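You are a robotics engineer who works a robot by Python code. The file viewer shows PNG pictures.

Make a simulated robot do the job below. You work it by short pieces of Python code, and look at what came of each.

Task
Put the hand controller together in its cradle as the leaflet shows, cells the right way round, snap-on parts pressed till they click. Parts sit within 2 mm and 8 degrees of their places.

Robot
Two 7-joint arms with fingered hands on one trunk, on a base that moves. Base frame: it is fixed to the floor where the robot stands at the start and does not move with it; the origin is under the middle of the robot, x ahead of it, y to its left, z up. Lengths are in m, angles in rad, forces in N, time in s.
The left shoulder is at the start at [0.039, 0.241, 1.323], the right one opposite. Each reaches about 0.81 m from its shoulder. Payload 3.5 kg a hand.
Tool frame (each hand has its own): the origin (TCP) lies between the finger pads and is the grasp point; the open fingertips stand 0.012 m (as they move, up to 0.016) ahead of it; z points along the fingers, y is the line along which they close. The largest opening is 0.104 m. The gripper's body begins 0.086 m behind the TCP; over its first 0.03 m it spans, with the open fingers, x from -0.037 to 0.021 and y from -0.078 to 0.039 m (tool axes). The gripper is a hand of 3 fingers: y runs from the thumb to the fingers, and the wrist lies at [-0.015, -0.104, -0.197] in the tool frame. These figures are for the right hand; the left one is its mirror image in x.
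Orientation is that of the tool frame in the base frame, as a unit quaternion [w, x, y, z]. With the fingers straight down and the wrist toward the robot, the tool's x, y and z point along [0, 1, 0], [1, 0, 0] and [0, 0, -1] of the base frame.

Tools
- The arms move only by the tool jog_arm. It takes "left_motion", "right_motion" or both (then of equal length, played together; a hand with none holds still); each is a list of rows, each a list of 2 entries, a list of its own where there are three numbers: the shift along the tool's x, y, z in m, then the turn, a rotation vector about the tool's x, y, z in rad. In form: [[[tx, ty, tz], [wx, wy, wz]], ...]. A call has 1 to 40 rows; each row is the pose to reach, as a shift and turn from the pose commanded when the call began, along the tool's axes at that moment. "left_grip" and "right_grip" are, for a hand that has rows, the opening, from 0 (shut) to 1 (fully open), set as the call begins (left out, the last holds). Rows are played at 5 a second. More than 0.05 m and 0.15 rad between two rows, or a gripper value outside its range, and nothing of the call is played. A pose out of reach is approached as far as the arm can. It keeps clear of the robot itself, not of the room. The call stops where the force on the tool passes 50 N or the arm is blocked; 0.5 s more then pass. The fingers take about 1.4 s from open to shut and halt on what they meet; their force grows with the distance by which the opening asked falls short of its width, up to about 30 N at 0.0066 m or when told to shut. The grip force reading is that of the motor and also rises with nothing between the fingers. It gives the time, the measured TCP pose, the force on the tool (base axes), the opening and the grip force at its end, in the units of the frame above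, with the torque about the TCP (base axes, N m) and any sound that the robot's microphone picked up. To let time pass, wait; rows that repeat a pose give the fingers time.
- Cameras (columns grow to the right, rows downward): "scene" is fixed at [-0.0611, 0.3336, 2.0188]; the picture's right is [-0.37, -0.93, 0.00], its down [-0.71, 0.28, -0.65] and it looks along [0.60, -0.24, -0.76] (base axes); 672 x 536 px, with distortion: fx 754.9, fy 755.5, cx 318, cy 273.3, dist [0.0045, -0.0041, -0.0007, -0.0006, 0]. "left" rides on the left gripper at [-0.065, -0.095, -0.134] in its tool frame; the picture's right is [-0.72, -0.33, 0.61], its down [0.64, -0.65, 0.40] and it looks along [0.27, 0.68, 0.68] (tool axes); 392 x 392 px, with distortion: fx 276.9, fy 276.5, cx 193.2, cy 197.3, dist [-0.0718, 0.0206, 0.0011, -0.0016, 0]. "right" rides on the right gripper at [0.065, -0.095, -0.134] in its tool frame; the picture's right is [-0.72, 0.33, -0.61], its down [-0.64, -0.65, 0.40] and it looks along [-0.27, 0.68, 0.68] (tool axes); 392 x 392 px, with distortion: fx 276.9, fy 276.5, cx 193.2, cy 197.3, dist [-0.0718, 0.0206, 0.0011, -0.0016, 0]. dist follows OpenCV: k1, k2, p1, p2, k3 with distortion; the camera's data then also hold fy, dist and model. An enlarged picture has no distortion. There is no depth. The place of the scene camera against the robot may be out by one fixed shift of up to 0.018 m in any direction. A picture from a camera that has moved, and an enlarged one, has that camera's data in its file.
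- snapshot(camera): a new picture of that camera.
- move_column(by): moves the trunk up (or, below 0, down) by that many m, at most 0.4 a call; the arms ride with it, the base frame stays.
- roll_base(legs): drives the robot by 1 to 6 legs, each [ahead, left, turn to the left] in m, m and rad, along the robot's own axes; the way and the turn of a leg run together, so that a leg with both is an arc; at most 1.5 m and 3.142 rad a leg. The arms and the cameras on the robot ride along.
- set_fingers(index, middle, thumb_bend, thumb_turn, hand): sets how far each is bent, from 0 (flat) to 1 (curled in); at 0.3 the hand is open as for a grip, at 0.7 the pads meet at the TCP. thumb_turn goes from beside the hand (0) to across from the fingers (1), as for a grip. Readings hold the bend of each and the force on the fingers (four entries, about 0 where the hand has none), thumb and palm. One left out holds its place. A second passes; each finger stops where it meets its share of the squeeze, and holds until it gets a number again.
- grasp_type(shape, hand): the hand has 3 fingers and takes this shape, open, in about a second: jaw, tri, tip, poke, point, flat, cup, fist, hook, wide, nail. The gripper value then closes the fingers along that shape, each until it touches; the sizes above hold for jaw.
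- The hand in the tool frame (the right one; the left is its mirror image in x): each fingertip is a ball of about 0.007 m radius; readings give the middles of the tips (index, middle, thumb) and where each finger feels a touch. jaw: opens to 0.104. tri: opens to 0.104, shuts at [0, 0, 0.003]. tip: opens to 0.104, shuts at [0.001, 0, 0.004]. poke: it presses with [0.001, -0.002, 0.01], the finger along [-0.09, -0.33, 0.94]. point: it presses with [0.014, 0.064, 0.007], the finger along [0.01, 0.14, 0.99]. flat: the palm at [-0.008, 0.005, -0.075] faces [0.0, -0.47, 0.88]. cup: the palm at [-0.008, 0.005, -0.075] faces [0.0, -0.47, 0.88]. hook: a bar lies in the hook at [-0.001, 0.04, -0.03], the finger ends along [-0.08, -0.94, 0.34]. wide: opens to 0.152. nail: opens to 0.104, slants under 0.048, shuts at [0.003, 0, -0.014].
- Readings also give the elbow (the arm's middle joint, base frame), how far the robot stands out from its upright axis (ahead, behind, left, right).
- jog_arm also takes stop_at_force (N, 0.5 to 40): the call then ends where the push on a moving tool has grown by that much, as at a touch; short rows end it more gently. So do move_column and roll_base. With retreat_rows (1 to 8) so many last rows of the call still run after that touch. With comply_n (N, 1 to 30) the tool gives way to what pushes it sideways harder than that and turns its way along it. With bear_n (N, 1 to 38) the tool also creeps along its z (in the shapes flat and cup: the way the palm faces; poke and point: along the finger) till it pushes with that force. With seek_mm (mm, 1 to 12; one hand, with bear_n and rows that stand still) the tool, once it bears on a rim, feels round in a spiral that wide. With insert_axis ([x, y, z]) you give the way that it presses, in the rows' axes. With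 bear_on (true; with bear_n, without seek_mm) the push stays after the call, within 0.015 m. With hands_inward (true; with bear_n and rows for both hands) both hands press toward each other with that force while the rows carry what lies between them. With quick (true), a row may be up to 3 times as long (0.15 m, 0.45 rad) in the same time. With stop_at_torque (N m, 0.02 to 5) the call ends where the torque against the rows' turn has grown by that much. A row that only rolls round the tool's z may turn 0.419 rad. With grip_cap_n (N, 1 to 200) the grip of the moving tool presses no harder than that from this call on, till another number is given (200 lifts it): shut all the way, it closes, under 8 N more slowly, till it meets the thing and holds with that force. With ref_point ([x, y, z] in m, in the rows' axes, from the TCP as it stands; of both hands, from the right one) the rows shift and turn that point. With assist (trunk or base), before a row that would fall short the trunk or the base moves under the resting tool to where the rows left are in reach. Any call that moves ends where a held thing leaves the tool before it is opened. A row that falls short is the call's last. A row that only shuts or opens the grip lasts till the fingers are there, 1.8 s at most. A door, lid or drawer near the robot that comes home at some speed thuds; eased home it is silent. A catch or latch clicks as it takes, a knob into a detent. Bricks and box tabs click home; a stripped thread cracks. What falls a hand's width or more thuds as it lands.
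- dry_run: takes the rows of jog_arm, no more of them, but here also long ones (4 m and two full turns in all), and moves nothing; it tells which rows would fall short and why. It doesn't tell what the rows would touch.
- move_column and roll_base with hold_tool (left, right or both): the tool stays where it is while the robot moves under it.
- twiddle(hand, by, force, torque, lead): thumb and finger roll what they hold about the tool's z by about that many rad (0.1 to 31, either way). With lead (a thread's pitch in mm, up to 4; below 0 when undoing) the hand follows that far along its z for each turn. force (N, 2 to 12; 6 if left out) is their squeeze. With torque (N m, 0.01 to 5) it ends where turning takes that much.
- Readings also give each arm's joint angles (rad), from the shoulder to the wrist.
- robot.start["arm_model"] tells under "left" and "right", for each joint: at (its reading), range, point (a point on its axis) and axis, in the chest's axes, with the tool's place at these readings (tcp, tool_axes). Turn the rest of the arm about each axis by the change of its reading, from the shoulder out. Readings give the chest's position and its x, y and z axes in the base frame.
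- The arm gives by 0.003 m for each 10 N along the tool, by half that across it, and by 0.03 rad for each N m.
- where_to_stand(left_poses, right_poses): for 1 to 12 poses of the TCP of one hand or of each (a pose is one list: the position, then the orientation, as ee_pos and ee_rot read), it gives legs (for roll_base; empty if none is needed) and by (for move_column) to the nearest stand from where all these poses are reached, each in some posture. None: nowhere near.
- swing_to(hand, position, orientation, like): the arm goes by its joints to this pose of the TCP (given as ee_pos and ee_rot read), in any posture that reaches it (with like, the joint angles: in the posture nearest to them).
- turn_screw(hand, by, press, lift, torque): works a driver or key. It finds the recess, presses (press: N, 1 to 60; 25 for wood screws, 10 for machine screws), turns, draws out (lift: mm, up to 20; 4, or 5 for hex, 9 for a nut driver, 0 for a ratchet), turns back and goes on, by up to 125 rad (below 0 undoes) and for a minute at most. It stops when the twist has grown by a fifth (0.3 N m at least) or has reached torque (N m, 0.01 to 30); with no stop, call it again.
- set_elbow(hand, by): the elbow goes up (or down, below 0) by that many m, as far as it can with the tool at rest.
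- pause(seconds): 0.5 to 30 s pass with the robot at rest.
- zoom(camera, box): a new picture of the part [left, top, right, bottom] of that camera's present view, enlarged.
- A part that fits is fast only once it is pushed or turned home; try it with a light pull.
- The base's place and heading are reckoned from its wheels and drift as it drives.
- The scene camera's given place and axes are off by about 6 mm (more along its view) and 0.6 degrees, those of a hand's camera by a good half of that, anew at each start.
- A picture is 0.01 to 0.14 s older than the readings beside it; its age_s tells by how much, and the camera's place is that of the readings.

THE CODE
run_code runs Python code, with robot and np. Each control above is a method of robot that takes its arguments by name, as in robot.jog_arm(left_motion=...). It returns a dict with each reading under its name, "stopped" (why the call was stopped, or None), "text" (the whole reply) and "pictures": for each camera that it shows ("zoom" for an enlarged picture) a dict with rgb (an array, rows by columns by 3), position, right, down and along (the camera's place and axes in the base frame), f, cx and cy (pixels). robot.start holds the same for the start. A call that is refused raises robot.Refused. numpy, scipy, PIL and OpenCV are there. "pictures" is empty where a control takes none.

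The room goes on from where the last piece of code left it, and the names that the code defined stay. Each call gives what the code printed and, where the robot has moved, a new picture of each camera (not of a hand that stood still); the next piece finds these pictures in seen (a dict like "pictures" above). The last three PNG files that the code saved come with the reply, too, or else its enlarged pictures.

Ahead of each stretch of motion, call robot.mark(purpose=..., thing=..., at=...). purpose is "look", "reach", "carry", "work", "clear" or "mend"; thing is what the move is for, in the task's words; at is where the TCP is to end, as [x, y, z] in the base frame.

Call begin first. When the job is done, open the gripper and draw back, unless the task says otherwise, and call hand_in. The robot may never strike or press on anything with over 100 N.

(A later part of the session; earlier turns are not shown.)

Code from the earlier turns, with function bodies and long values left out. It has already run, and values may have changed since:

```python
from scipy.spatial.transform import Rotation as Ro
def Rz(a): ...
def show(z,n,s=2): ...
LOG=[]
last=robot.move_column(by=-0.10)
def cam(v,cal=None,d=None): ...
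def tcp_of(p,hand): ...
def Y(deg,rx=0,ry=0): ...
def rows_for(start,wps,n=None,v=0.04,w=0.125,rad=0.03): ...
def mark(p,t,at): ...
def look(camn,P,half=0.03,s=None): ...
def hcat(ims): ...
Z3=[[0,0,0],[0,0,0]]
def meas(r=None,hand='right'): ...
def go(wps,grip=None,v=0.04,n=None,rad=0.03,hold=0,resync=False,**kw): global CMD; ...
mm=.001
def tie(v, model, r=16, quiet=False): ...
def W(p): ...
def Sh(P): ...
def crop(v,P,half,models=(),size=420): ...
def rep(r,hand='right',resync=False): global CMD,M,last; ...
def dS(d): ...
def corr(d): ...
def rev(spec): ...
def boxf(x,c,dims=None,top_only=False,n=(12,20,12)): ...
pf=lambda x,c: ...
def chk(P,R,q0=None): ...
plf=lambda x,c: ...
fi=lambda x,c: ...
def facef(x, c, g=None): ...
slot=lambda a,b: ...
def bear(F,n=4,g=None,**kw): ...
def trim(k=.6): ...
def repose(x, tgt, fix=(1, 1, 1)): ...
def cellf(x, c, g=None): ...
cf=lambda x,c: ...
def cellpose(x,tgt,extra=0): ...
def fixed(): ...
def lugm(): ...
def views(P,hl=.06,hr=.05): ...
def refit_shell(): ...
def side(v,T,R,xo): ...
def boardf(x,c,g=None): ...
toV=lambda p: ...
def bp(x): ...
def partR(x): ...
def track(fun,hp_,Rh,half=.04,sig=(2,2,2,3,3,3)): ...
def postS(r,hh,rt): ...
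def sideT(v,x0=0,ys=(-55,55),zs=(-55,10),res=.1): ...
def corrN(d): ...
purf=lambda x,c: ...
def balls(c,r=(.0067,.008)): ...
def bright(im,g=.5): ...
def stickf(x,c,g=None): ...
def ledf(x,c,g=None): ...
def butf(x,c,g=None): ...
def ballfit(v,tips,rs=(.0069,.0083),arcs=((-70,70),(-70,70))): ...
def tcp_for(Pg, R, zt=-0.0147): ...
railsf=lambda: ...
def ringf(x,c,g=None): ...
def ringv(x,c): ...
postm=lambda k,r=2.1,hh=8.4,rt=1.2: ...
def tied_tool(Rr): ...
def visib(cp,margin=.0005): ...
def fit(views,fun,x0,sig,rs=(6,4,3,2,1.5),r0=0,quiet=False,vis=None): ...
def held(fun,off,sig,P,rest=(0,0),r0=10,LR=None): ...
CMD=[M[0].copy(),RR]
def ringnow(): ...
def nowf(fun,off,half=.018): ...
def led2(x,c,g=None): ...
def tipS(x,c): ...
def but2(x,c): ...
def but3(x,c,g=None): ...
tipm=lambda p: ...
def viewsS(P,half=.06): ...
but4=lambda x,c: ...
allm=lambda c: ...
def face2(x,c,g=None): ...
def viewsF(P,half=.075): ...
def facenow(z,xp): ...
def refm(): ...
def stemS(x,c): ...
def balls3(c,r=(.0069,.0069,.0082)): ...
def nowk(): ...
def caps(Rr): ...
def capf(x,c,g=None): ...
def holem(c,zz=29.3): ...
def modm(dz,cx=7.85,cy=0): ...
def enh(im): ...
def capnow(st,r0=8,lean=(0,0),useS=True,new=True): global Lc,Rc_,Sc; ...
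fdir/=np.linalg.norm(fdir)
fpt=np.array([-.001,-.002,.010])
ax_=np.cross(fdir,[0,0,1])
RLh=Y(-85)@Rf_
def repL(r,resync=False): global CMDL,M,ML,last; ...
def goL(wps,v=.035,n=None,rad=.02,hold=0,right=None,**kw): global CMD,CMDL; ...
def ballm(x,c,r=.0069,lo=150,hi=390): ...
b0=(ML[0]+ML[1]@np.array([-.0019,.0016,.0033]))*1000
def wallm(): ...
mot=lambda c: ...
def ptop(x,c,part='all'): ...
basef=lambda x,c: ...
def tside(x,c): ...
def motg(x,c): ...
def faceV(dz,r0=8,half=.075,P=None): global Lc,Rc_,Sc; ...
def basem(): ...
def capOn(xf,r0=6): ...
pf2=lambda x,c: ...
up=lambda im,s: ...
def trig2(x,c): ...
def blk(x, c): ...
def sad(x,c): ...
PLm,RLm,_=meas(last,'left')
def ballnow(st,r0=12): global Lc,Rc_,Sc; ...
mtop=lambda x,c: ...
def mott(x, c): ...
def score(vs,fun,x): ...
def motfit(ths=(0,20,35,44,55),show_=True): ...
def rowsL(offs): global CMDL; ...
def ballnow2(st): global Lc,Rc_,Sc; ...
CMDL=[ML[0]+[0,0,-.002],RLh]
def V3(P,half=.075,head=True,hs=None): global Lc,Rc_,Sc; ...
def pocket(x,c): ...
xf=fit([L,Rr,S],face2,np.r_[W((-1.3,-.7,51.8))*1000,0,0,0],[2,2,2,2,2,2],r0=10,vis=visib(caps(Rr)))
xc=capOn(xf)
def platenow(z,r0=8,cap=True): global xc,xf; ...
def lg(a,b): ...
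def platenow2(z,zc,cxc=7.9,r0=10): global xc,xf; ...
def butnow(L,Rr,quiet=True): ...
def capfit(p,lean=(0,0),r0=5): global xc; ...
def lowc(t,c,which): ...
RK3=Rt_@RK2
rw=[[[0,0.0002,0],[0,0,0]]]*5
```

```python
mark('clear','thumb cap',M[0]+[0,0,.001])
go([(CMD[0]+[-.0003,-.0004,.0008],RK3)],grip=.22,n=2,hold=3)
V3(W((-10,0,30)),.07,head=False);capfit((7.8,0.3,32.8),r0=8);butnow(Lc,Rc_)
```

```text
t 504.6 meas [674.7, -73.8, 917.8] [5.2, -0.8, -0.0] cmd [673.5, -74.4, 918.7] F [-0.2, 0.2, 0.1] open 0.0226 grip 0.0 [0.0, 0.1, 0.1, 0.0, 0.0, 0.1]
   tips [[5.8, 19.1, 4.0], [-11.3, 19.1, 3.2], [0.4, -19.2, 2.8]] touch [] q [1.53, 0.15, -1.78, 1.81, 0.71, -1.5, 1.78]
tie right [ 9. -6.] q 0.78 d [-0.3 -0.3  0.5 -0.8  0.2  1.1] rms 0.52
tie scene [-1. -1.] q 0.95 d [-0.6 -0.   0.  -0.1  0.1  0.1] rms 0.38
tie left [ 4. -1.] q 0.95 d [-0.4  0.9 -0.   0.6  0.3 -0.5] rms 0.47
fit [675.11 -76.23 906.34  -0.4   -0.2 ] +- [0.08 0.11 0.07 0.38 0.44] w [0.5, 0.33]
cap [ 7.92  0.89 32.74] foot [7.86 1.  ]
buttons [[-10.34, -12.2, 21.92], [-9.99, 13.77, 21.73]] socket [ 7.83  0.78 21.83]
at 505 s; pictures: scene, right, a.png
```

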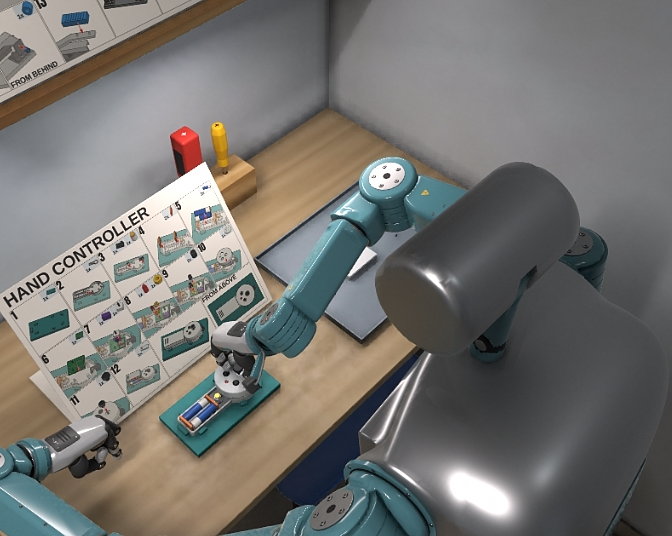

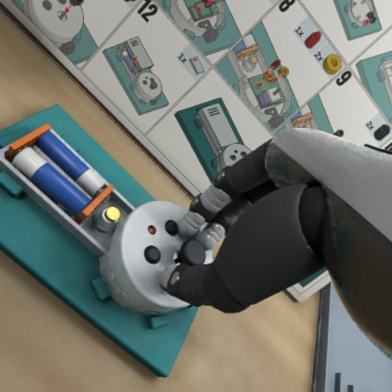

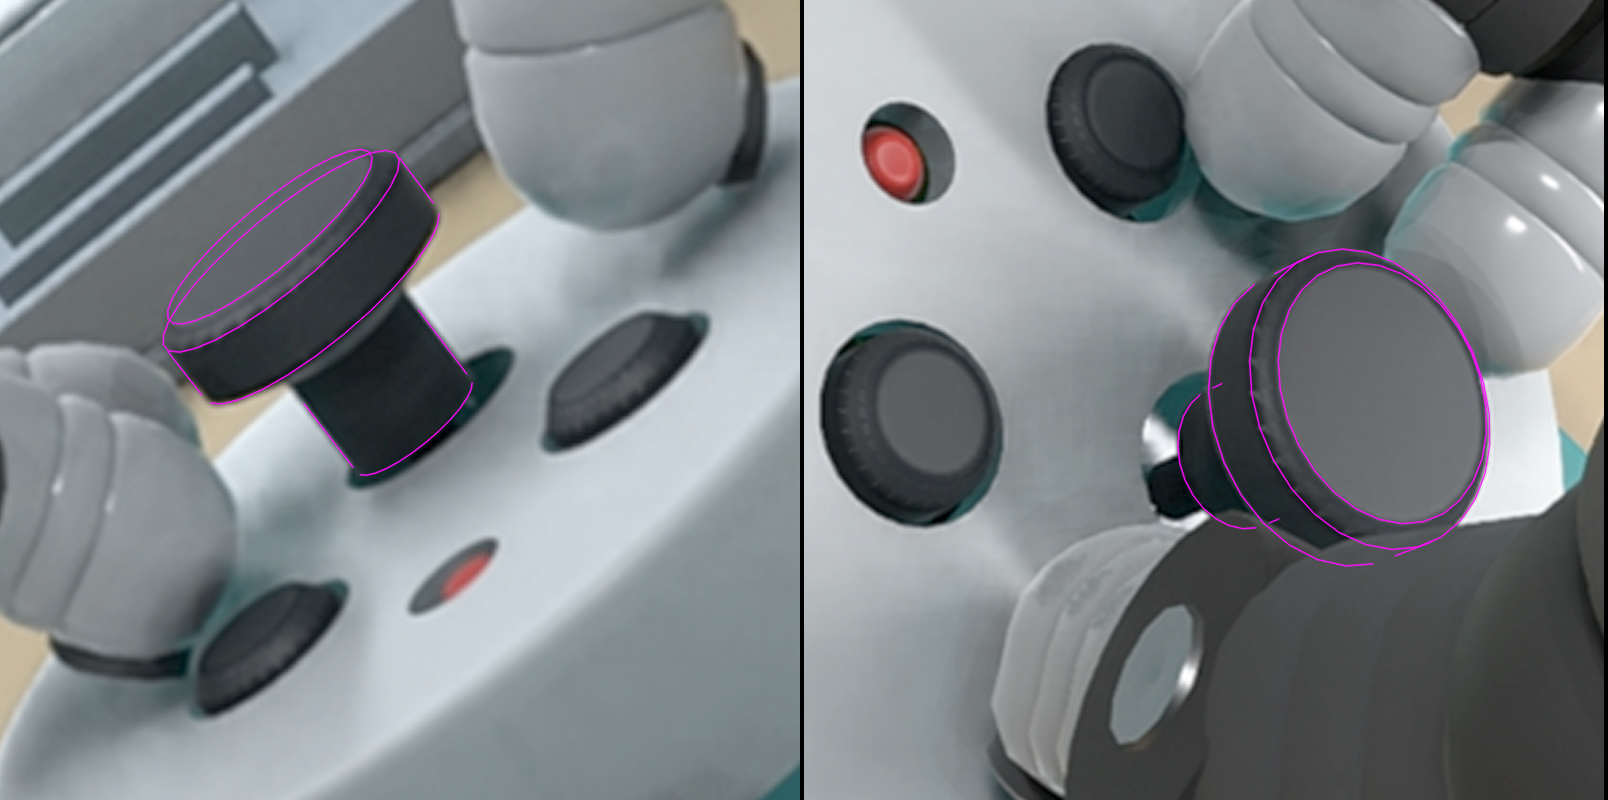

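```python
lg(18,88)
for i in range(len(LOG)):
    if 208<=i<=213 or i in (111,121,195): print(i,LOG[i]['text'].split('\n')[-3:], LOG[i].get('sound'), [k for k in LOG[i] if 'hear' in k or 'sound' in k])
```

```text
18 36.9 [-36.   -1.6  51.7] [-0.8  0.1  0.1] [-0.8  0.1  0.1] jaw 0.0518 0.1 []
19 38.5 [-91.4 -22.4  31. ] [0.2 0.  0.7] [0.2 0.  0.7] jaw 0.0518 0.1 []
20 40.7 [-87.1 -22.1  29.8] [ 0.5 -0.  -0.6] [ 0.5 -0.  -0.6] jaw 0.0516 0.1 []
21 42.7 [32.8  6.5 67.9] [ 0.4 -0.1 -0.4] [ 0.4 -0.1 -0.4] jaw 0.0516 0.0 []
22 43.6 [32.4  6.2 67.6] [ 0.2 -0.1  0.5] [ 0.2 -0.1  0.5] tip 0.0984 0.1 []
23 46.3 [234.6 -13.4  32.5] [1.  0.2 0. ] [1.  0.2 0. ] tip 0.026 0.1 []
24 47.8 [234.4 -13.7  17.3] [-0.2  0.4 -0. ] [0.5 0.2 0. ] tip 0.024 0.0 []
25 49.0 [234.5 -13.5  17.1] [-0.  -0.1  1.8] [0.8 0.2 2.8] tip 0.0246 0.0 []
26 50.7 [234.4 -13.8  16.8] [-0.8  0.1  3. ] [-0.3  0.3  1.2] tip 0.012 5.2 []
27 52.0 [234.9 -13.5  29.9] [-0.5  0.2  0.7] [-0.5  0.2  0.7] tip 0.0121 5.3 []
28 54.6 [25.6 -0.1 31.6] [-0.1 -0.5  2.8] [-0.1 -0.5  2.8] tip 0.0124 5.4 []
29 56.5 [27.1  0.5 29. ] [-0.2 -0.6  0.8] [ 0.5 -0.3  1.5] tip 0.0124 5.3 []
30 58.0 [27.5  0.5 27.7] [-0.3 -1.6  3.7] [-0.2 -1.1  4.5] tip 0.0124 4.8 []
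31 60.2 [27.9  0.1 27.1] [-0.4  0.3  0.2] [-1.3 -0.  -0.4] tip 0.0219 0.1 []
32 61.5 [29.6 -0.2 39.2] [-0.8  0.2  0.2] [-0.8  0.2  0.2] tip 0.0227 0.1 []
33 63.5 [172.4 -14.3  29.4] [-0.3 -0.3 -0.5] [-0.3 -0.3 -0.5] tip 0.0227 0.0 []
34 65.0 [172.7 -12.3  17. ] [-0.3 -0.2  1. ] [-0.3 -0.2  1. ] tip 0.0227 0.0 []
35 66.9 [173.8 -12.5  17.1] [-0.3  0.1  0.1] [-0.3  0.3  0.1] tip 0.0056 4.7 []
36 68.2 [174.2 -12.9  29.9] [ 0.4  0.2 -0.5] [ 0.4  0.2 -0.5] tip 0.006 4.1 []
37 71.1 [-28.4  -0.7  32.3] [ 0.7 -0.4 -0.1] [ 0.7 -0.4 -0.1] tip 0.006 4.3 []
38 72.6 [-28.9   0.4  27.3] [-0.3  0.1 -0.6] [-0.3  0.1 -0.6] tip 0.006 3.6 []
39 74.5 [-28.3   0.1  25.5] [-0.1 -0.1 -0.3] [ 0.3 -0.9 -0.3] tip 0.006 3.9 []
40 75.9 [-28.1   0.3  25.1] [ 0.2 -0.5  2.2] [-0.6 -1.1  1.7] tip 0.0076 3.4 []
41 77.3 [-27.8  -0.1  24.9] [ 0.  -1.1  0. ] [ 0.  -1.1  0. ] tip 0.0136 0.0 []
42 78.8 [-28.1   0.3  44.4] [-0.1 -0.8  0.7] [-0.1 -0.8  0.7] tip 0.0149 0.1 []
43 82.9 [351.   81.1  31.9] [0.6 0.7 0.1] [0.6 0.7 0.1] tip 0.0364 0.1 []
44 84.1 [351.7  81.4  19.9] [-0.3 -0.3 -0.1] [-0.3 -0.3 -0.1] tip 0.0364 0.0 []
45 85.7 [352.6  81.7  21. ] [ 0.1 -0.1  0.4] [ 0.7  0.4 -0.2] tip 0.0267 3.8 []
46 87.0 [352.3  82.2  37.2] [ 0.6 -0.7  0.4] [ 0.6 -0.7  0.4] tip 0.0267 4.3 []
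47 91.0 [-37.1  -2.   36.1] [ 0.2 -0.2  0.8] [ 0.2 -0.2  0.8] tip 0.0267 4.2 []
48 92.8 [-35.2  -0.8  28.9] [-0.7  0.4 -0.2] [-0.7  0.4 -0.2] tip 0.0267 4.1 []
49 94.2 [-35.9  -0.9  27.6] [-0.2  0.4  2. ] [-0.9  0.2  2.7] tip 0.0267 3.7 []
50 96.0 [-35.2  -1.6  26.9] [-0.2  0.4 -0.2] [-0.2  0.4 -0.2] tip 0.0353 0.1 []
51 97.4 [-35.6  -1.1  47. ] [-0.2 -0.2  0.3] [-0.2 -0.2  0.3] tip 0.0355 0.0 []
52 101.5 [371.9  77.5  30.3] [ 0.3 -0.9  0.2] [ 0.3 -0.9  0.2] tip 0.0355 0.1 []
53 102.8 [371.6  81.9  20.3] [-0.2 -0.7 -0.7] [-0.2 -0.7 -0.7] tip 0.0355 0.0 []
54 104.4 [371.2  81.2  21.4] [-0.1  0.1 -0. ] [-0.3 -0.2  0.2] tip 0.023 4.1 []
55 109.0 [-74.2   0.1  35.1] [ 0.2 -0.8 -0.4] [ 0.2 -0.8 -0.4] tip 0.023 3.7 []
56 110.8 [-73.5   1.1  31. ] [ 0.1 -0.6 -0.3] [ 0.1 -0.6 -0.3] tip 0.023 3.8 []
57 112.0 [-73.9   1.9  30.2] [-0.6 -0.7  0.4] [-0.6 -0.7  0.4] tip 0.023 3.7 []
58 113.4 [-73.9   1.2  29. ] [-0.5 -0.3  2.2] [-1.   0.1  3. ] tip 0.023 4.4 []
59 115.0 [-73.7   2.   29. ] [ 0.1 -0.   0.4] [ 0.1 -0.   0.4] tip 0.035 0.1 []
60 116.3 [-71.2   1.9  52.9] [-0.9 -0.6 -0.3] [-0.9 -0.6 -0.3] tip 0.0345 0.0 []
61 117.2 [-71.5   1.8  53. ] [-0.9  0.2 -0.6] [-0.9  0.2 -0.6] jaw 0.0949 0.0 []
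62 122.0 [326.6  22.6  29.2] [-0.1 -0.   0.3] [-0.1 -0.   0.3] jaw 0.0276 0.2 []
63 123.4 [325.6  25.   17.8] [-1.4 -0.7 -0.4] [-1.4 -0.7 -0.4] jaw 0.0228 0.1 []
64 124.1 [325.8  25.2  17.3] [ 0.2 -0.2  0.5] [ 0.5 -0.1  1.1] jaw 0.0226 0.1 []
65 125.7 [325.7  25.6  17.2] [ 0.9 -0.4  1.6] [ 1.2 -1.4  1. ] jaw 0.0112 4.7 []
66 127.1 [325.7  24.3  30.3] [ 0.6 -0.4 -0.4] [ 0.6 -0.4 -0.4] jaw 0.0083 3.6 []
67 131.0 [-56.4   8.3  40.7] [-0.4 -0.4 -0.5] [-0.4 -0.4 -0.5] jaw 0.0069 3.5 []
68 132.5 [-57.3   9.8  32.2] [-0.6  0.4 -0.6] [-0.6  0.4 -0.6] jaw 0.007 3.2 []
69 133.4 [-57.5   9.   31. ] [-0.6 -0.1  0.7] [-0.6 -0.1  0.7] jaw 0.007 3.3 []
70 135.0 [-57.2   9.9  28.4] [0.4 0.  0.6] [0.1 0.3 1.7] jaw 0.0075 5.0 []
71 136.9 [-57.7   9.4  28.4] [-0.2 -0.4  0. ] [-0.2 -0.4  0. ] jaw 0.0181 0.1 []
72 138.5 [-27.    8.9  58.2] [-0.3 -0.5 -0.8] [-0.3 -0.5 -0.8] jaw 0.0173 0.0 []
73 144.5 [272.6 -14.9  31.4] [-0.2 -0.4  0.9] [-0.2 -0.4  0.9] jaw 0.0199 0.0 []
74 146.0 [275.  -15.6  18.1] [-0.6  0.9  0.5] [-0.6  0.9  0.5] jaw 0.0199 0.1 []
75 146.7 [274.6 -15.8  17.8] [0.  0.  0.6] [ 0.2 -0.2  2. ] jaw 0.0199 0.1 []
76 148.1 [274.5 -15.6  18. ] [-0.4 -0.2  2.5] [ 1.1 -0.3  1.7] jaw 0.0054 5.3 []
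77 149.4 [275.4 -15.8  30.3] [-0.5  0.7 -0.5] [-0.5  0.7 -0.5] jaw 0.0056 5.3 []
78 155.4 [-56.3  -6.4  41.6] [ 0.8 -0.9  0.1] [ 0.8 -0.9  0.1] jaw 0.0079 4.6 []
79 156.7 [-54.9  -6.3  34.1] [ 0.2 -0.3  0.3] [ 0.2 -0.3  0.3] jaw 0.0079 5.6 []
80 157.6 [-55.   -6.3  33.4] [ 0.6 -0.1  0.7] [ 0.6 -0.1  0.7] jaw 0.0087 5.6 []
81 158.6 [-55.7  -5.7  32. ] [-0.2  0.1 -0.2] [-0.7 -0.2  0. ] jaw 0.0091 5.4 []
82 159.4 [-54.2  -5.3  31. ] [-0.2  0.1  0. ] [-0.2  0.1  0. ] jaw 0.0091 4.9 []
83 160.1 [-54.2  -5.   30.8] [ 0.2 -0.3  0.2] [ 0.4 -0.2 -0.3] jaw 0.0091 4.6 []
84 162.1 [-55.   -6.1  30.2] [-2.3  0.3  2.1] [-2.3  0.3  2.1] jaw 0.0172 0.0 []
85 163.7 [-21.6   1.   61.1] [ 1.  -0.3  0.7] [ 1.  -0.3  0.7] jaw 0.0163 0.1 []
86 166.3 [180.4  24.9  31.3] [0.3 0.2 0.4] [0.3 0.2 0.4] jaw 0.0473 0.1 []
87 167.6 [180.4  26.9  16.4] [-0.1 -1.2  0.8] [-0.1 -1.2  0.8] jaw 0.0473 0.0 []
111 ['chest position: [0.295, -0.0227, 1.2267]', 'chest axes: [[0.8636, 0.4917, -0.1118], [-0.4948, 0.869, 0.0], [0.0971, 0.0553, 0.9937]]', 'heard: snap'] None ['heard']
121 ['chest position: [0.2949, -0.0228, 1.2266]', 'chest axes: [[0.8636, 0.4917, -0.1117], [-0.4948, 0.869, 0.0001], [0.0971, 0.0552, 0.9937]]', 'heard: snap'] None ['heard']
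195 ['chest position: [0.2941, -0.0223, 1.2257]', 'chest axes: [[0.8635, 0.4917, -0.1117], [-0.4948, 0.869, 0.0001], [0.0971, 0.0552, 0.9937]]', 'heard: snap'] None ['heard']
208 ['stands out: [0.582, 0.24, 0.473, 0.305]', 'chest position: [0.2942, -0.0232, 1.2255]', 'chest axes: [[0.8636, 0.4917, -0.1118], [-0.4948, 0.869, 0.0001], [0.0972, 0.0552, 0.9937]]'] None []
209 ['stands out: [0.582, 0.24, 0.473, 0.305]', 'chest position: [0.2942, -0.0231, 1.2254]', 'chest axes: [[0.8635, 0.4917, -0.1118], [-0.4948, 0.869, 0.0], [0.0972, 0.0553, 0.9937]]'] None []
210 ['chest position: [0.2946, -0.0229, 1.2254]', 'chest axes: [[0.8635, 0.4917, -0.1122], [-0.4948, 0.869, 0.0], [0.0975, 0.0555, 0.9937]]', 'heard: snap'] None ['heard']
211 ['stands out: [0.582, 0.24, 0.473, 0.308]', 'chest position: [0.2946, -0.0229, 1.2254]', 'chest axes: [[0.8635, 0.4917, -0.1122], [-0.4948, 0.869, 0.0], [0.0975, 0.0555, 0.9937]]'] None []
212 ['chest position: [0.2942, -0.0232, 1.2254]', 'chest axes: [[0.8636, 0.4917, -0.1117], [-0.4948, 0.869, 0.0001], [0.0971, 0.0552, 0.9937]]', 'heard: pop'] None ['heard']
213 ['stands out: [0.582, 0.24, 0.473, 0.308]', 'chest position: [0.2946, -0.0229, 1.2254]', 'chest axes: [[0.8635, 0.4917, -0.1122], [-0.4948, 0.869, 0.0], [0.0975, 0.0555, 0.9937]]'] None []
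at 505 s; pictures: none, as the robot has not moved
```

```python
print(RLh.round(3),CMDL,ML)
print('finger dir',RLh@np.array([0.09,-0.33,0.94]),'fdir',fdir,'fpt',fpt,'ax_',ax_,'b0',b0)
print('RLm',RLm.round(3))
platenow2(32.55,32.7,7.9)
```

```text
[[ 0.993  0.098 -0.061]
 [ 0.072 -0.939 -0.336]
 [-0.09   0.33  -0.94 ]] [array([0.7  , 0.165, 0.915]), array([[ 0.9934,  0.0975, -0.0609],
       [ 0.0715, -0.939 , -0.3365],
       [-0.09  ,  0.3299, -0.9397]])] (array([0.6982, 0.1646, 0.913 ]), array([[ 0.9932,  0.098 , -0.0634],
       [ 0.0709, -0.9381, -0.3391],
       [-0.0927,  0.3323, -0.9386]]))
finger dir [-0.     -0.     -1.0003] fdir [ 0.09   -0.3299  0.9397] fpt [-0.001 -0.002  0.01 ] ax_ [-0.3299 -0.09    0.    ] b0 [674.4256 -11.5834 910.9732]
RLm [[ 0.994  0.095 -0.056]
 [ 0.071 -0.936 -0.345]
 [-0.085  0.339 -0.937]]
tie right [ 9. -6.] q 0.78 d [-0.4 -0.3  0.5 -0.8  0.2  1.1] rms 0.53
tie scene [-1. -1.] q 0.95 d [-0.6 -0.   0.  -0.1  0.1  0.1] rms 0.39
tie left [ 4. -1.] q 0.95 d [-0.4  1.  -0.   0.6  0.3 -0.6] rms 0.47
fit [674.38 -67.43 906.17  -2.14   0.19  -0.19] +- [0.03 0.03 0.04 0.14 0.1  0.1 ] w [0.63, 0.54, 0.35]
plate [-0.88  0.2  32.57]
fit [675.12 -76.3  906.34  -0.39  -0.03] +- [0.14 0.14 0.07 0.51 0.57] w [0.48, 0.4]
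cap [ 7.99  0.9  32.74]
at 505 s; pictures: a.png
```

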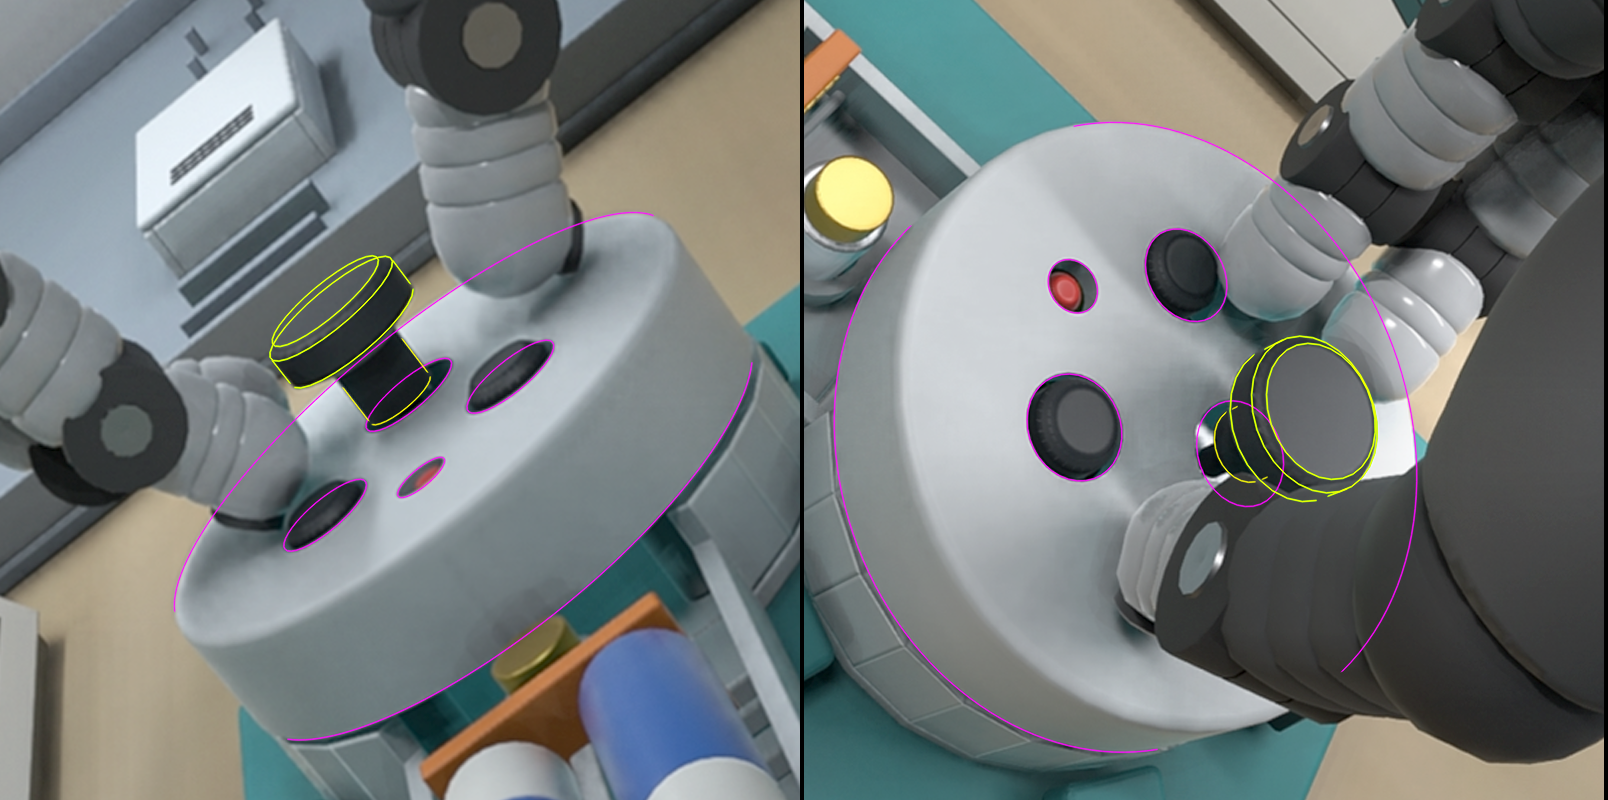

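```python
BL=np.array([-.0019,.0016,.0033]);OFFL=np.array([-1.8,2.3,.3])*mm
def Ltcp(ball,R): return W(ball)-OFFL-R@BL
def RLt(t,yaw=0): return Rz(np.radians(yaw))@Ro.from_rotvec(np.radians([-t,0,0])).as_matrix()@RLh
for t in (0,20,30,40):
    R=RLt(t);print(t,'finger dir',(R@fdir).round(2),'wrist',(R@np.array([15,-104,-197])).round(0),'cam',(R@np.array([-65,-95,-134])).round(0))
    P=Ltcp((-10,0,38),R)
    rows=rows_for(CMDL,[(P+[0,.06,.02],R),(P+[0,0,.008],R),(P,R)],v=.03,rad=.01)
    r=robot.dry_run(left_motion=rows);print(len(rows),r['text'][:600])
```

```text
0 finger dir [-0. -0. -1.] wrist [ 17. 165. 149.] cam [-66. 130. 100.]
10 every row is in reach
left fingertips at the last pose, as now bent (base frame): [[0.64, 0.225, 0.909], [0.643, 0.251, 0.954], [0.631, 0.241, 0.95]]
20 finger dir [-0.   -0.34 -0.94] wrist [ 17. 206.  84.] cam [-66. 156.  50.]
10 every row is in reach
left fingertips at the last pose, as now bent (base frame): [[0.64, 0.225, 0.909], [0.638, 0.264, 0.943], [0.626, 0.253, 0.941]]
30 finger dir [-0.   -0.5  -0.87] wrist [ 17. 218.  47.] cam [-66. 162.  22.]
10 every row is in reach
left fingertips at the last pose, as now bent (base frame): [[0.64, 0.225, 0.909], [0.635, 0.269, 0.936], [0.624, 0.257, 0.935]]
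40 finger dir [-0.   -0.64 -0.77] wrist [ 17. 222.   8.] cam [-66. 164.  -6.]
10 every row is in reach
left fingertips at the last pose, as now bent (base frame): [[0.641, 0.225, 0.909], [0.634, 0.272, 0.929], [0.622, 0.261, 0.928]]
at 505 s; pictures: scene
```

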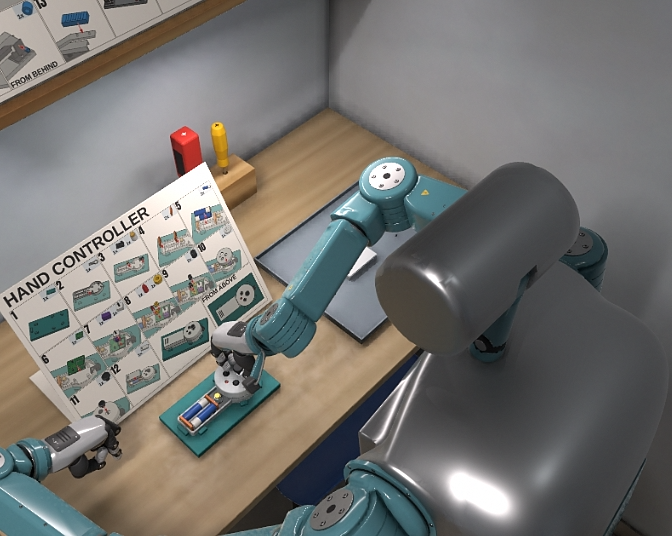

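```python
S1=look('scene',ML[0]+[0,.03,.04],.11,4)
Lw=dict(robot.snapshot(camera='left')['pictures']['left'])
S2=look('scene',M[0]+[-.02,0,.05],.11,4)
import cv2
show(hcat([cv2.resize(np.array(S1['rgb']),(700,700)),cv2.resize(Lw['rgb'],(700,700)),cv2.resize(np.array(S2['rgb']),(700,700))]),'a',1)
```

```text
at 505 s; pictures: none, as the robot has not moved
```

```python
show(hcat([cv2.resize(np.array(S1['rgb']),(650,650)),cv2.resize(Lw['rgb'],(650,650)),cv2.resize(np.array(S2['rgb']),(650,650))]),'a',1)
```

```text
at 505 s; pictures: a.png
```

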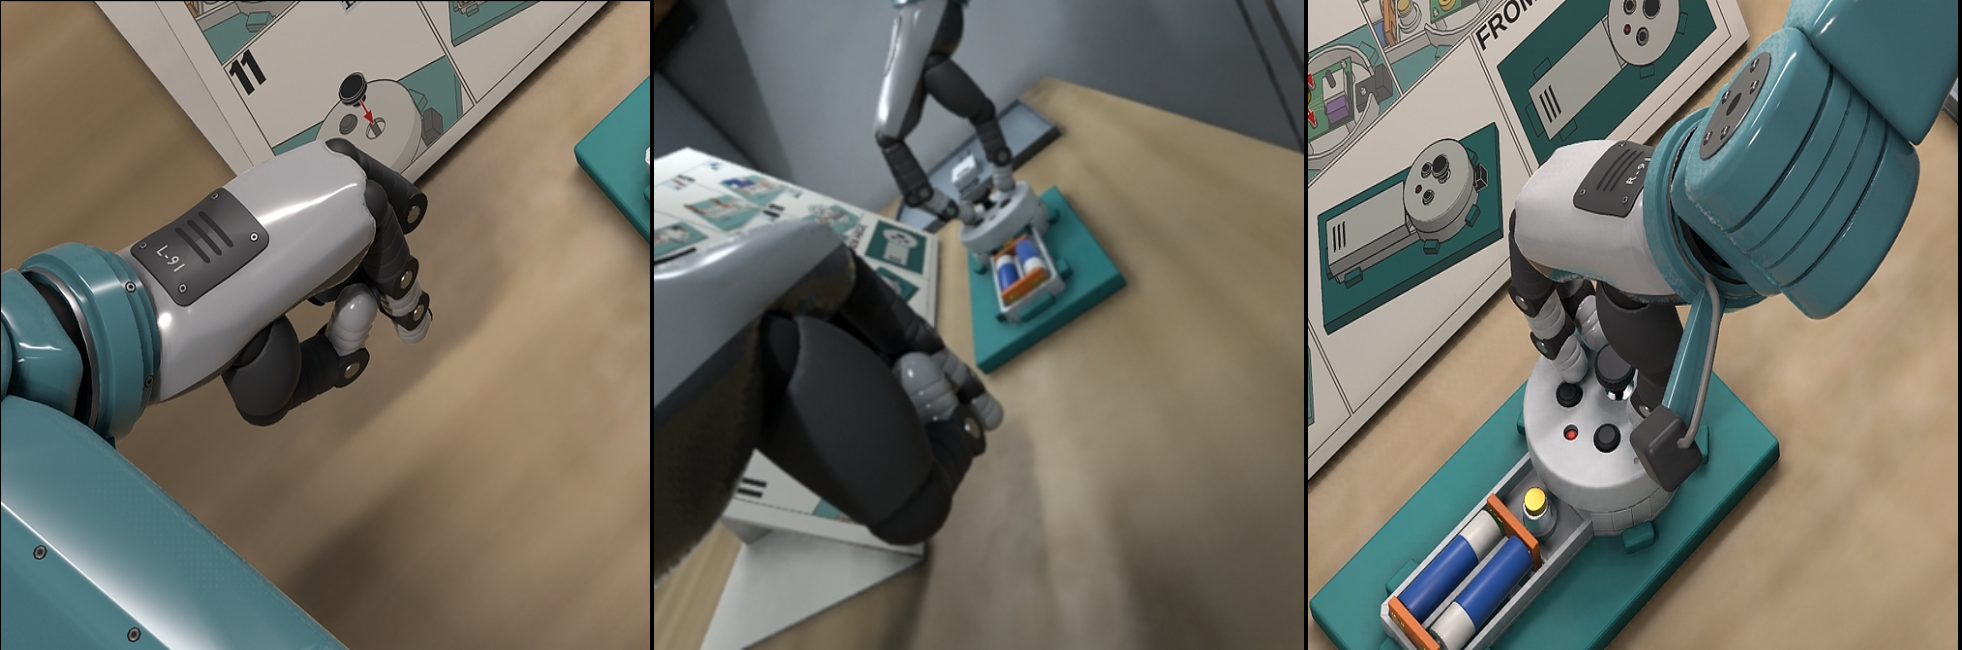

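```python
RL2=RLt(28)
Ph_=Ltcp((-19,0,49),RL2)
capb=np.array(xc[:3])*mm
RK4=Y(-7,-0.9)
ih=np.array([-2.1,-0.9,13.3])*mm
Pr=capb-RK4@ih
dR=Pr-M[0];print(dR*1000)
mark('mend','face plate (hold it down to pull the thumb cap off)',Ltcp((-11,0,38),RL2))
CMD0=CMD[0].copy()
goL([(Ph_+[0.004,.07,.006],RL2),(Ph_,RL2)],v=.03,rad=.03,hold=1,right=[(CMD0+[0,0,dR[2]+.0003],Y(3,-.9)),(CMD0+dR+[0,0,.0003],RK4)])
```

```text
[ 1.3661 -0.4684  1.8776]
t 507.1 L meas [678.7, -48.0, 922.5] [-85.9, -47.1, -7.4] cmd [677.8, -48.1, 923.1] F [-0.3, -0.2, 1.6] [0.0, 0.0, 0.1, 0.1, 0.0, 0.1] | R [674.9, -74.1, 920.3] [0.4, 0.0, 0.1]
   tips [[-2.1, 1.2, 3.0], [8.7, -3.6, -46.6], [-6.1, -3.7, -40.7]] touch []
at 507 s; pictures: scene, right, left
```

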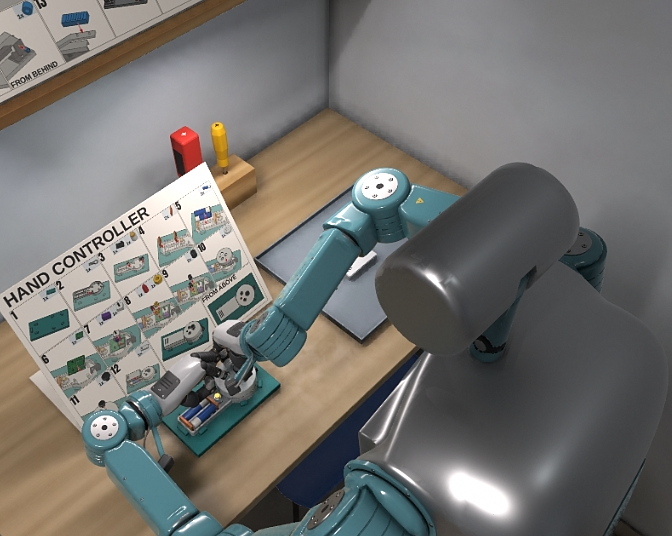

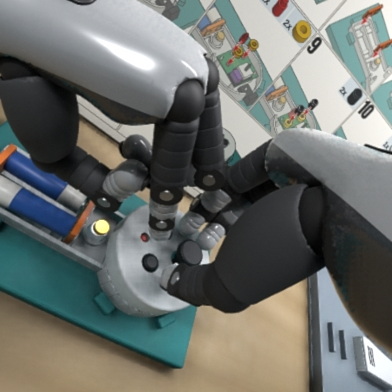

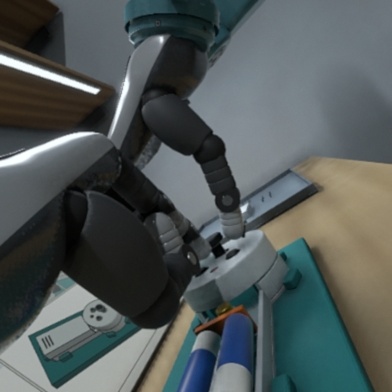

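```python
XFn=xf.copy()
def VP(P,xplate,half=.06):
    global Lc,Rc_,Sc
    def pm_(v): return face2(xplate,cam(v))
    Rr=look('right',P,half,4);T,R=tcp_of(Rr,'right');Rr['d']=np.r_[M[0]-T,0,0,0];tie(Rr,pm_(Rr)+basem(),14)
    S=look('scene',P+[0,.02,0],half+.025,6);S['d']=np.zeros(6);tie(S,pm_(S)+basem(),5)
    L=look('left',P,half,6);T,R=tcp_of(L,'left');L['d']=np.r_[meas(last,'left')[0]-T,0,0,0]+np.array([-1.5,0,-.5,0,1,-1])*mm;tie(L,pm_(L),16)
    Lc,Rc_,Sc=L,Rr,S;return L,Rr,S
L,Rr,S=VP(W((-10,0,35)),XFn)
b0=(ML[0]+ML[1]@BL+OFFL)*1000;print('pred',Sh(b0*mm).round(1))
show(hcat([bright(crop(v,W((-8,0,42)),.04,[lambda c:face2(XFn,c),lambda c:ballm(b0,c),lambda c:capf(xc,c)],640),.7) for v in (L,Rr,S)]),'a',1)
```

```text
tie right [ 5. -8.] q 0.38 d [-2.3 -0.2 -0.2 -0.6  1.1 -0.1] rms 0.49
tie scene [-1. -1.] q 0.62 d [-0.3 -0.1 -0.3 -0.1  0.1  0.2] rms 0.45
tie left [3. 1.] q 0.74 d [-2.5 -0.5 -0.5  0.2 -0.7 -1.7] rms 0.43
pred [-19.    0.8  48.3]
at 507 s; pictures: a.png
```

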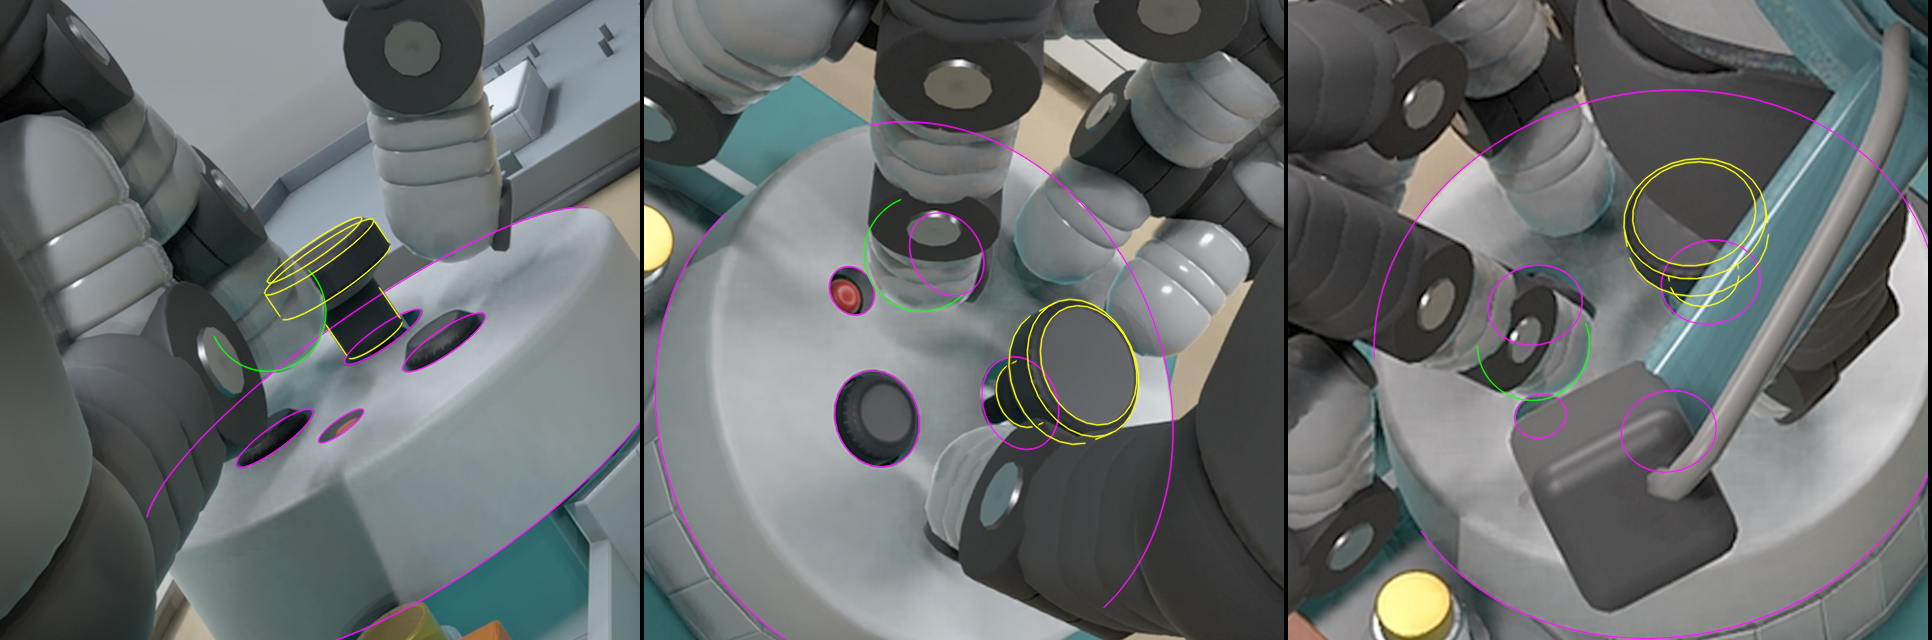

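```python
p=CMDL[0].copy()
goL([(p+dS((6.0,-0.5,-3)),RL2),(p+dS((6.3,-0.6,-7.5)),RL2)],v=.004,rad=.003,hold=1)
L,Rr,S=VP(W((-10,0,35)),XFn)
b0=(ML[0]+ML[1]@BL+OFFL)*1000;print('pred',Sh(b0*mm).round(1))
show(hcat([bright(crop(v,W((-8,0,40)),.03,[lambda c:face2(XFn,c),lambda c:ballm(b0,c),lambda c:capf(xc,c)],640),.7) for v in (L,Rr,S)]),'a',1)
```

```text
t 508.5 L meas [678.2, -53.0, 913.6] [-85.9, -47.1, -7.3] cmd [677.2, -54.4, 915.6] F [-0.2, 0.1, -0.3] [0.1, 0.0, 0.0, 0.1, 0.0, 0.0] | R [675.2, -74.2, 920.7] [-0.3, 0.8, 0.3]
   tips [[-2.1, 1.2, 3.0], [8.7, -3.6, -46.6], [-6.1, -3.7, -40.7]] touch []
tie right [  6. -10.] q 0.31 d [-2.3 -0.3 -0.2 -0.7  1.1 -0.1] rms 0.49
tie scene [-1. -1.] q 0.56 d [-0.2 -0.2 -0.6 -0.1  0.1  0.1] rms 0.45
tie left [6. 0.] q 0.57 d [-2.1 -0.8  0.1  0.7 -0.8 -1.5] rms 0.45
pred [-14.1   0.4  39.5]
at 509 s; pictures: scene, left, a.png
```

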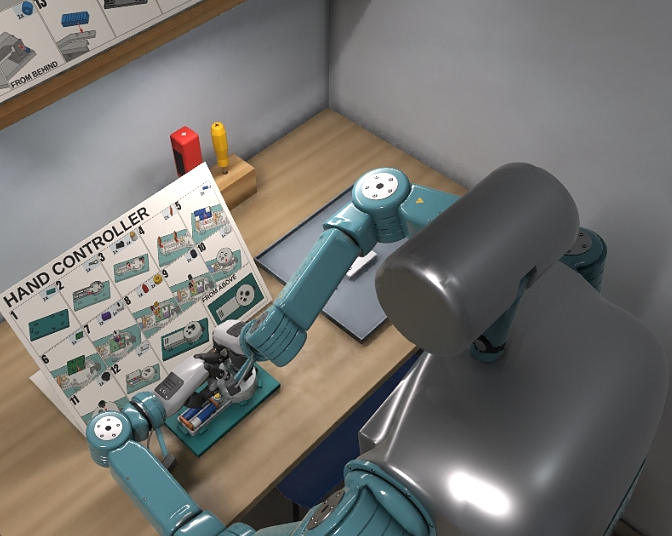

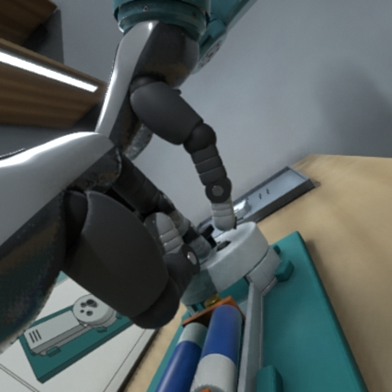

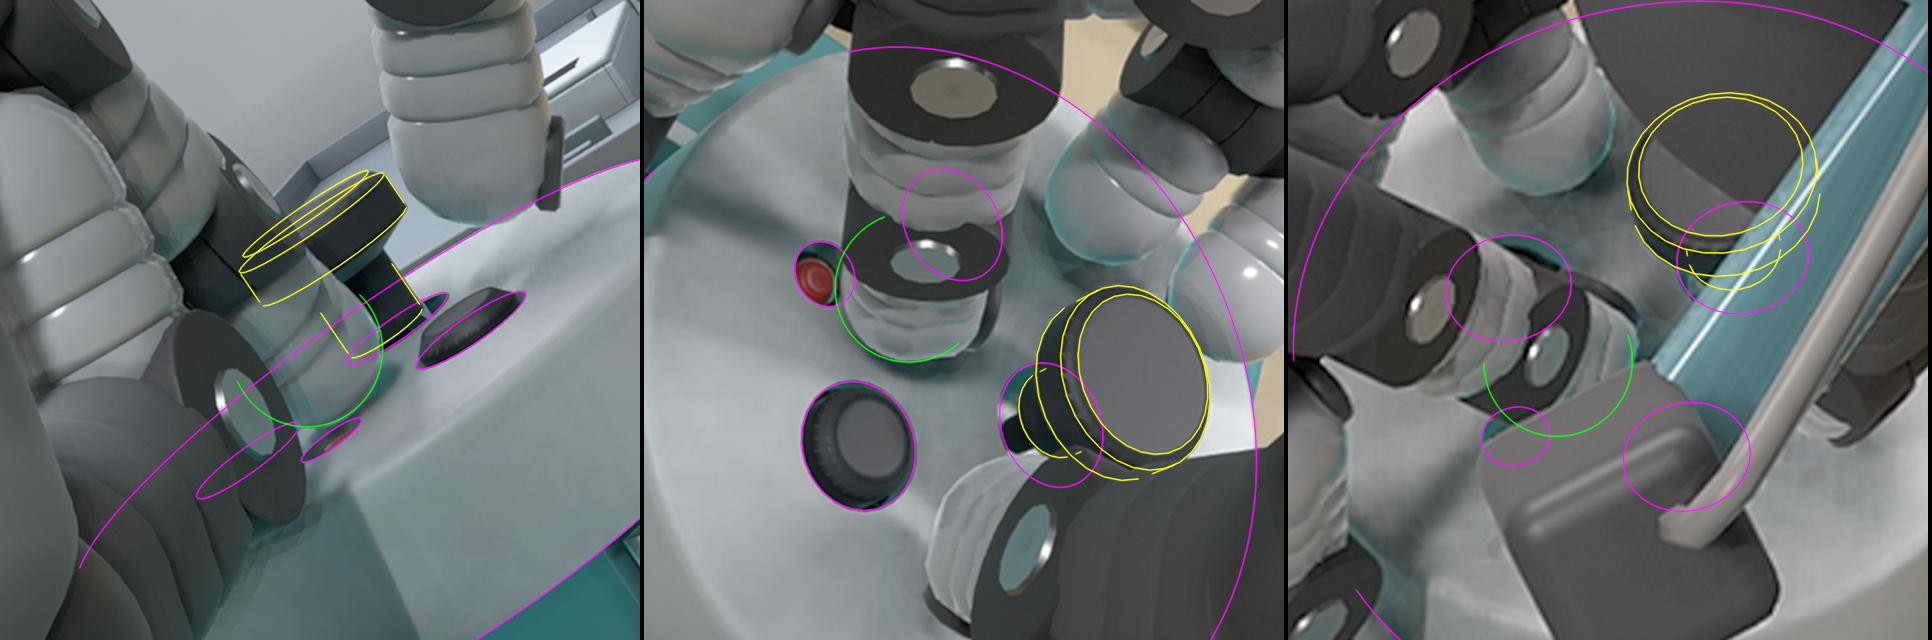

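```python
p=CMDL[0].copy()
goL([(p+dS((2.6,-0.2,0.2)),RL2)],n=2)
mark('work','face plate',ML[0]+[0,0,-.002])
DOWNL=(RL2.T@np.array([0,0,-1.])).round(4).tolist()
try:
    r=repL(robot.jog_arm(left_motion=[Z3]*6,bear_n=7,insert_axis=DOWNL));CMDL[0]=ML[0].copy()
except robot.Refused as e: print('refused',e)
```

```text
t 509.2 L meas [678.4, -57.3, 914.0] [-86.1, -47.0, -7.3] cmd [677.1, -57.0, 915.8] F [0.6, 0.5, 0.9] [0.0, 0.0, 0.0, 0.1, 0.1, 0.0] | R [675.4, -74.1, 920.3] [-0.5, 0.2, 0.2]
   tips [[-2.1, 1.2, 3.0], [8.7, -3.6, -46.6], [-6.1, -3.7, -40.7]] touch []
t 510.9 L meas [678.7, -56.0, 908.4] [-86.1, -47.4, -7.2] cmd [677.1, -57.0, 915.8] F [-0.3, 0.4, 4.3] [7.4, 0.1, 0.1, 0.1, 0.0, 0.1] | R [675.1, -74.3, 920.5] [-0.9, 0.2, -0.2]
   tips [[-1.9, 2.2, 3.8], [8.7, -3.6, -46.6], [-6.1, -3.7, -40.7]] touch [[-2.2, -1.2, 7.4], None, None]
   >> heard: snap
at 511 s; pictures: scene, left
```

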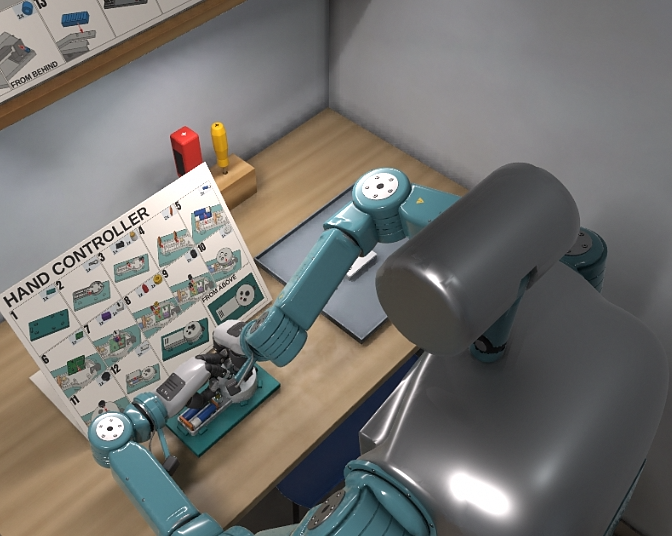

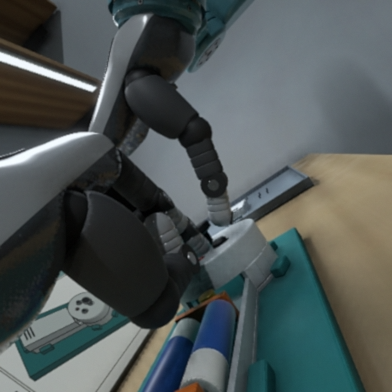

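```python
XFn=np.array(xf).copy();XFn[2]-=1.25
L,Rr,S=VP(W((-10,0,35)),XFn)
b0=(ML[0]+ML[1]@np.array(last['left_fingertips'][0])+OFFL)*1000;print('pred',Sh(b0*mm).round(1))
show(hcat([bright(crop(v,W((-25,0,35)),.05,[lambda c:face2(XFn,c),lambda c:ballm(b0,c),lambda c:capf(xc,c)],640),.7) for v in (L,Rr,S)]),'a',1)
print(last['left_wrist_force'],last['left_bend'],last['left_joint angles'])
```

```text
tie right [  7. -10.] q 0.26 d [-1.8 -0.4 -0.8 -0.7  2.   1.5] rms 0.67
tie scene [-1. -1.] q 0.51 d [-0.1 -0.2 -0.7 -0.1  0.1  0.1] rms 0.53
tie left [9. 4.] q 0.42 d [-1.5 -0.6 -0.5  0.4  1.5 -0.8] rms 0.56
pred [-10.2   0.9  34.4]
[-0.1, -0.4, 7.5] [0.71, 0.93, 1.0, 1.0] [0.607, 0.23, -0.286, 1.19, 1.806, -1.485, -1.398]
at 511 s; pictures: a.png
```

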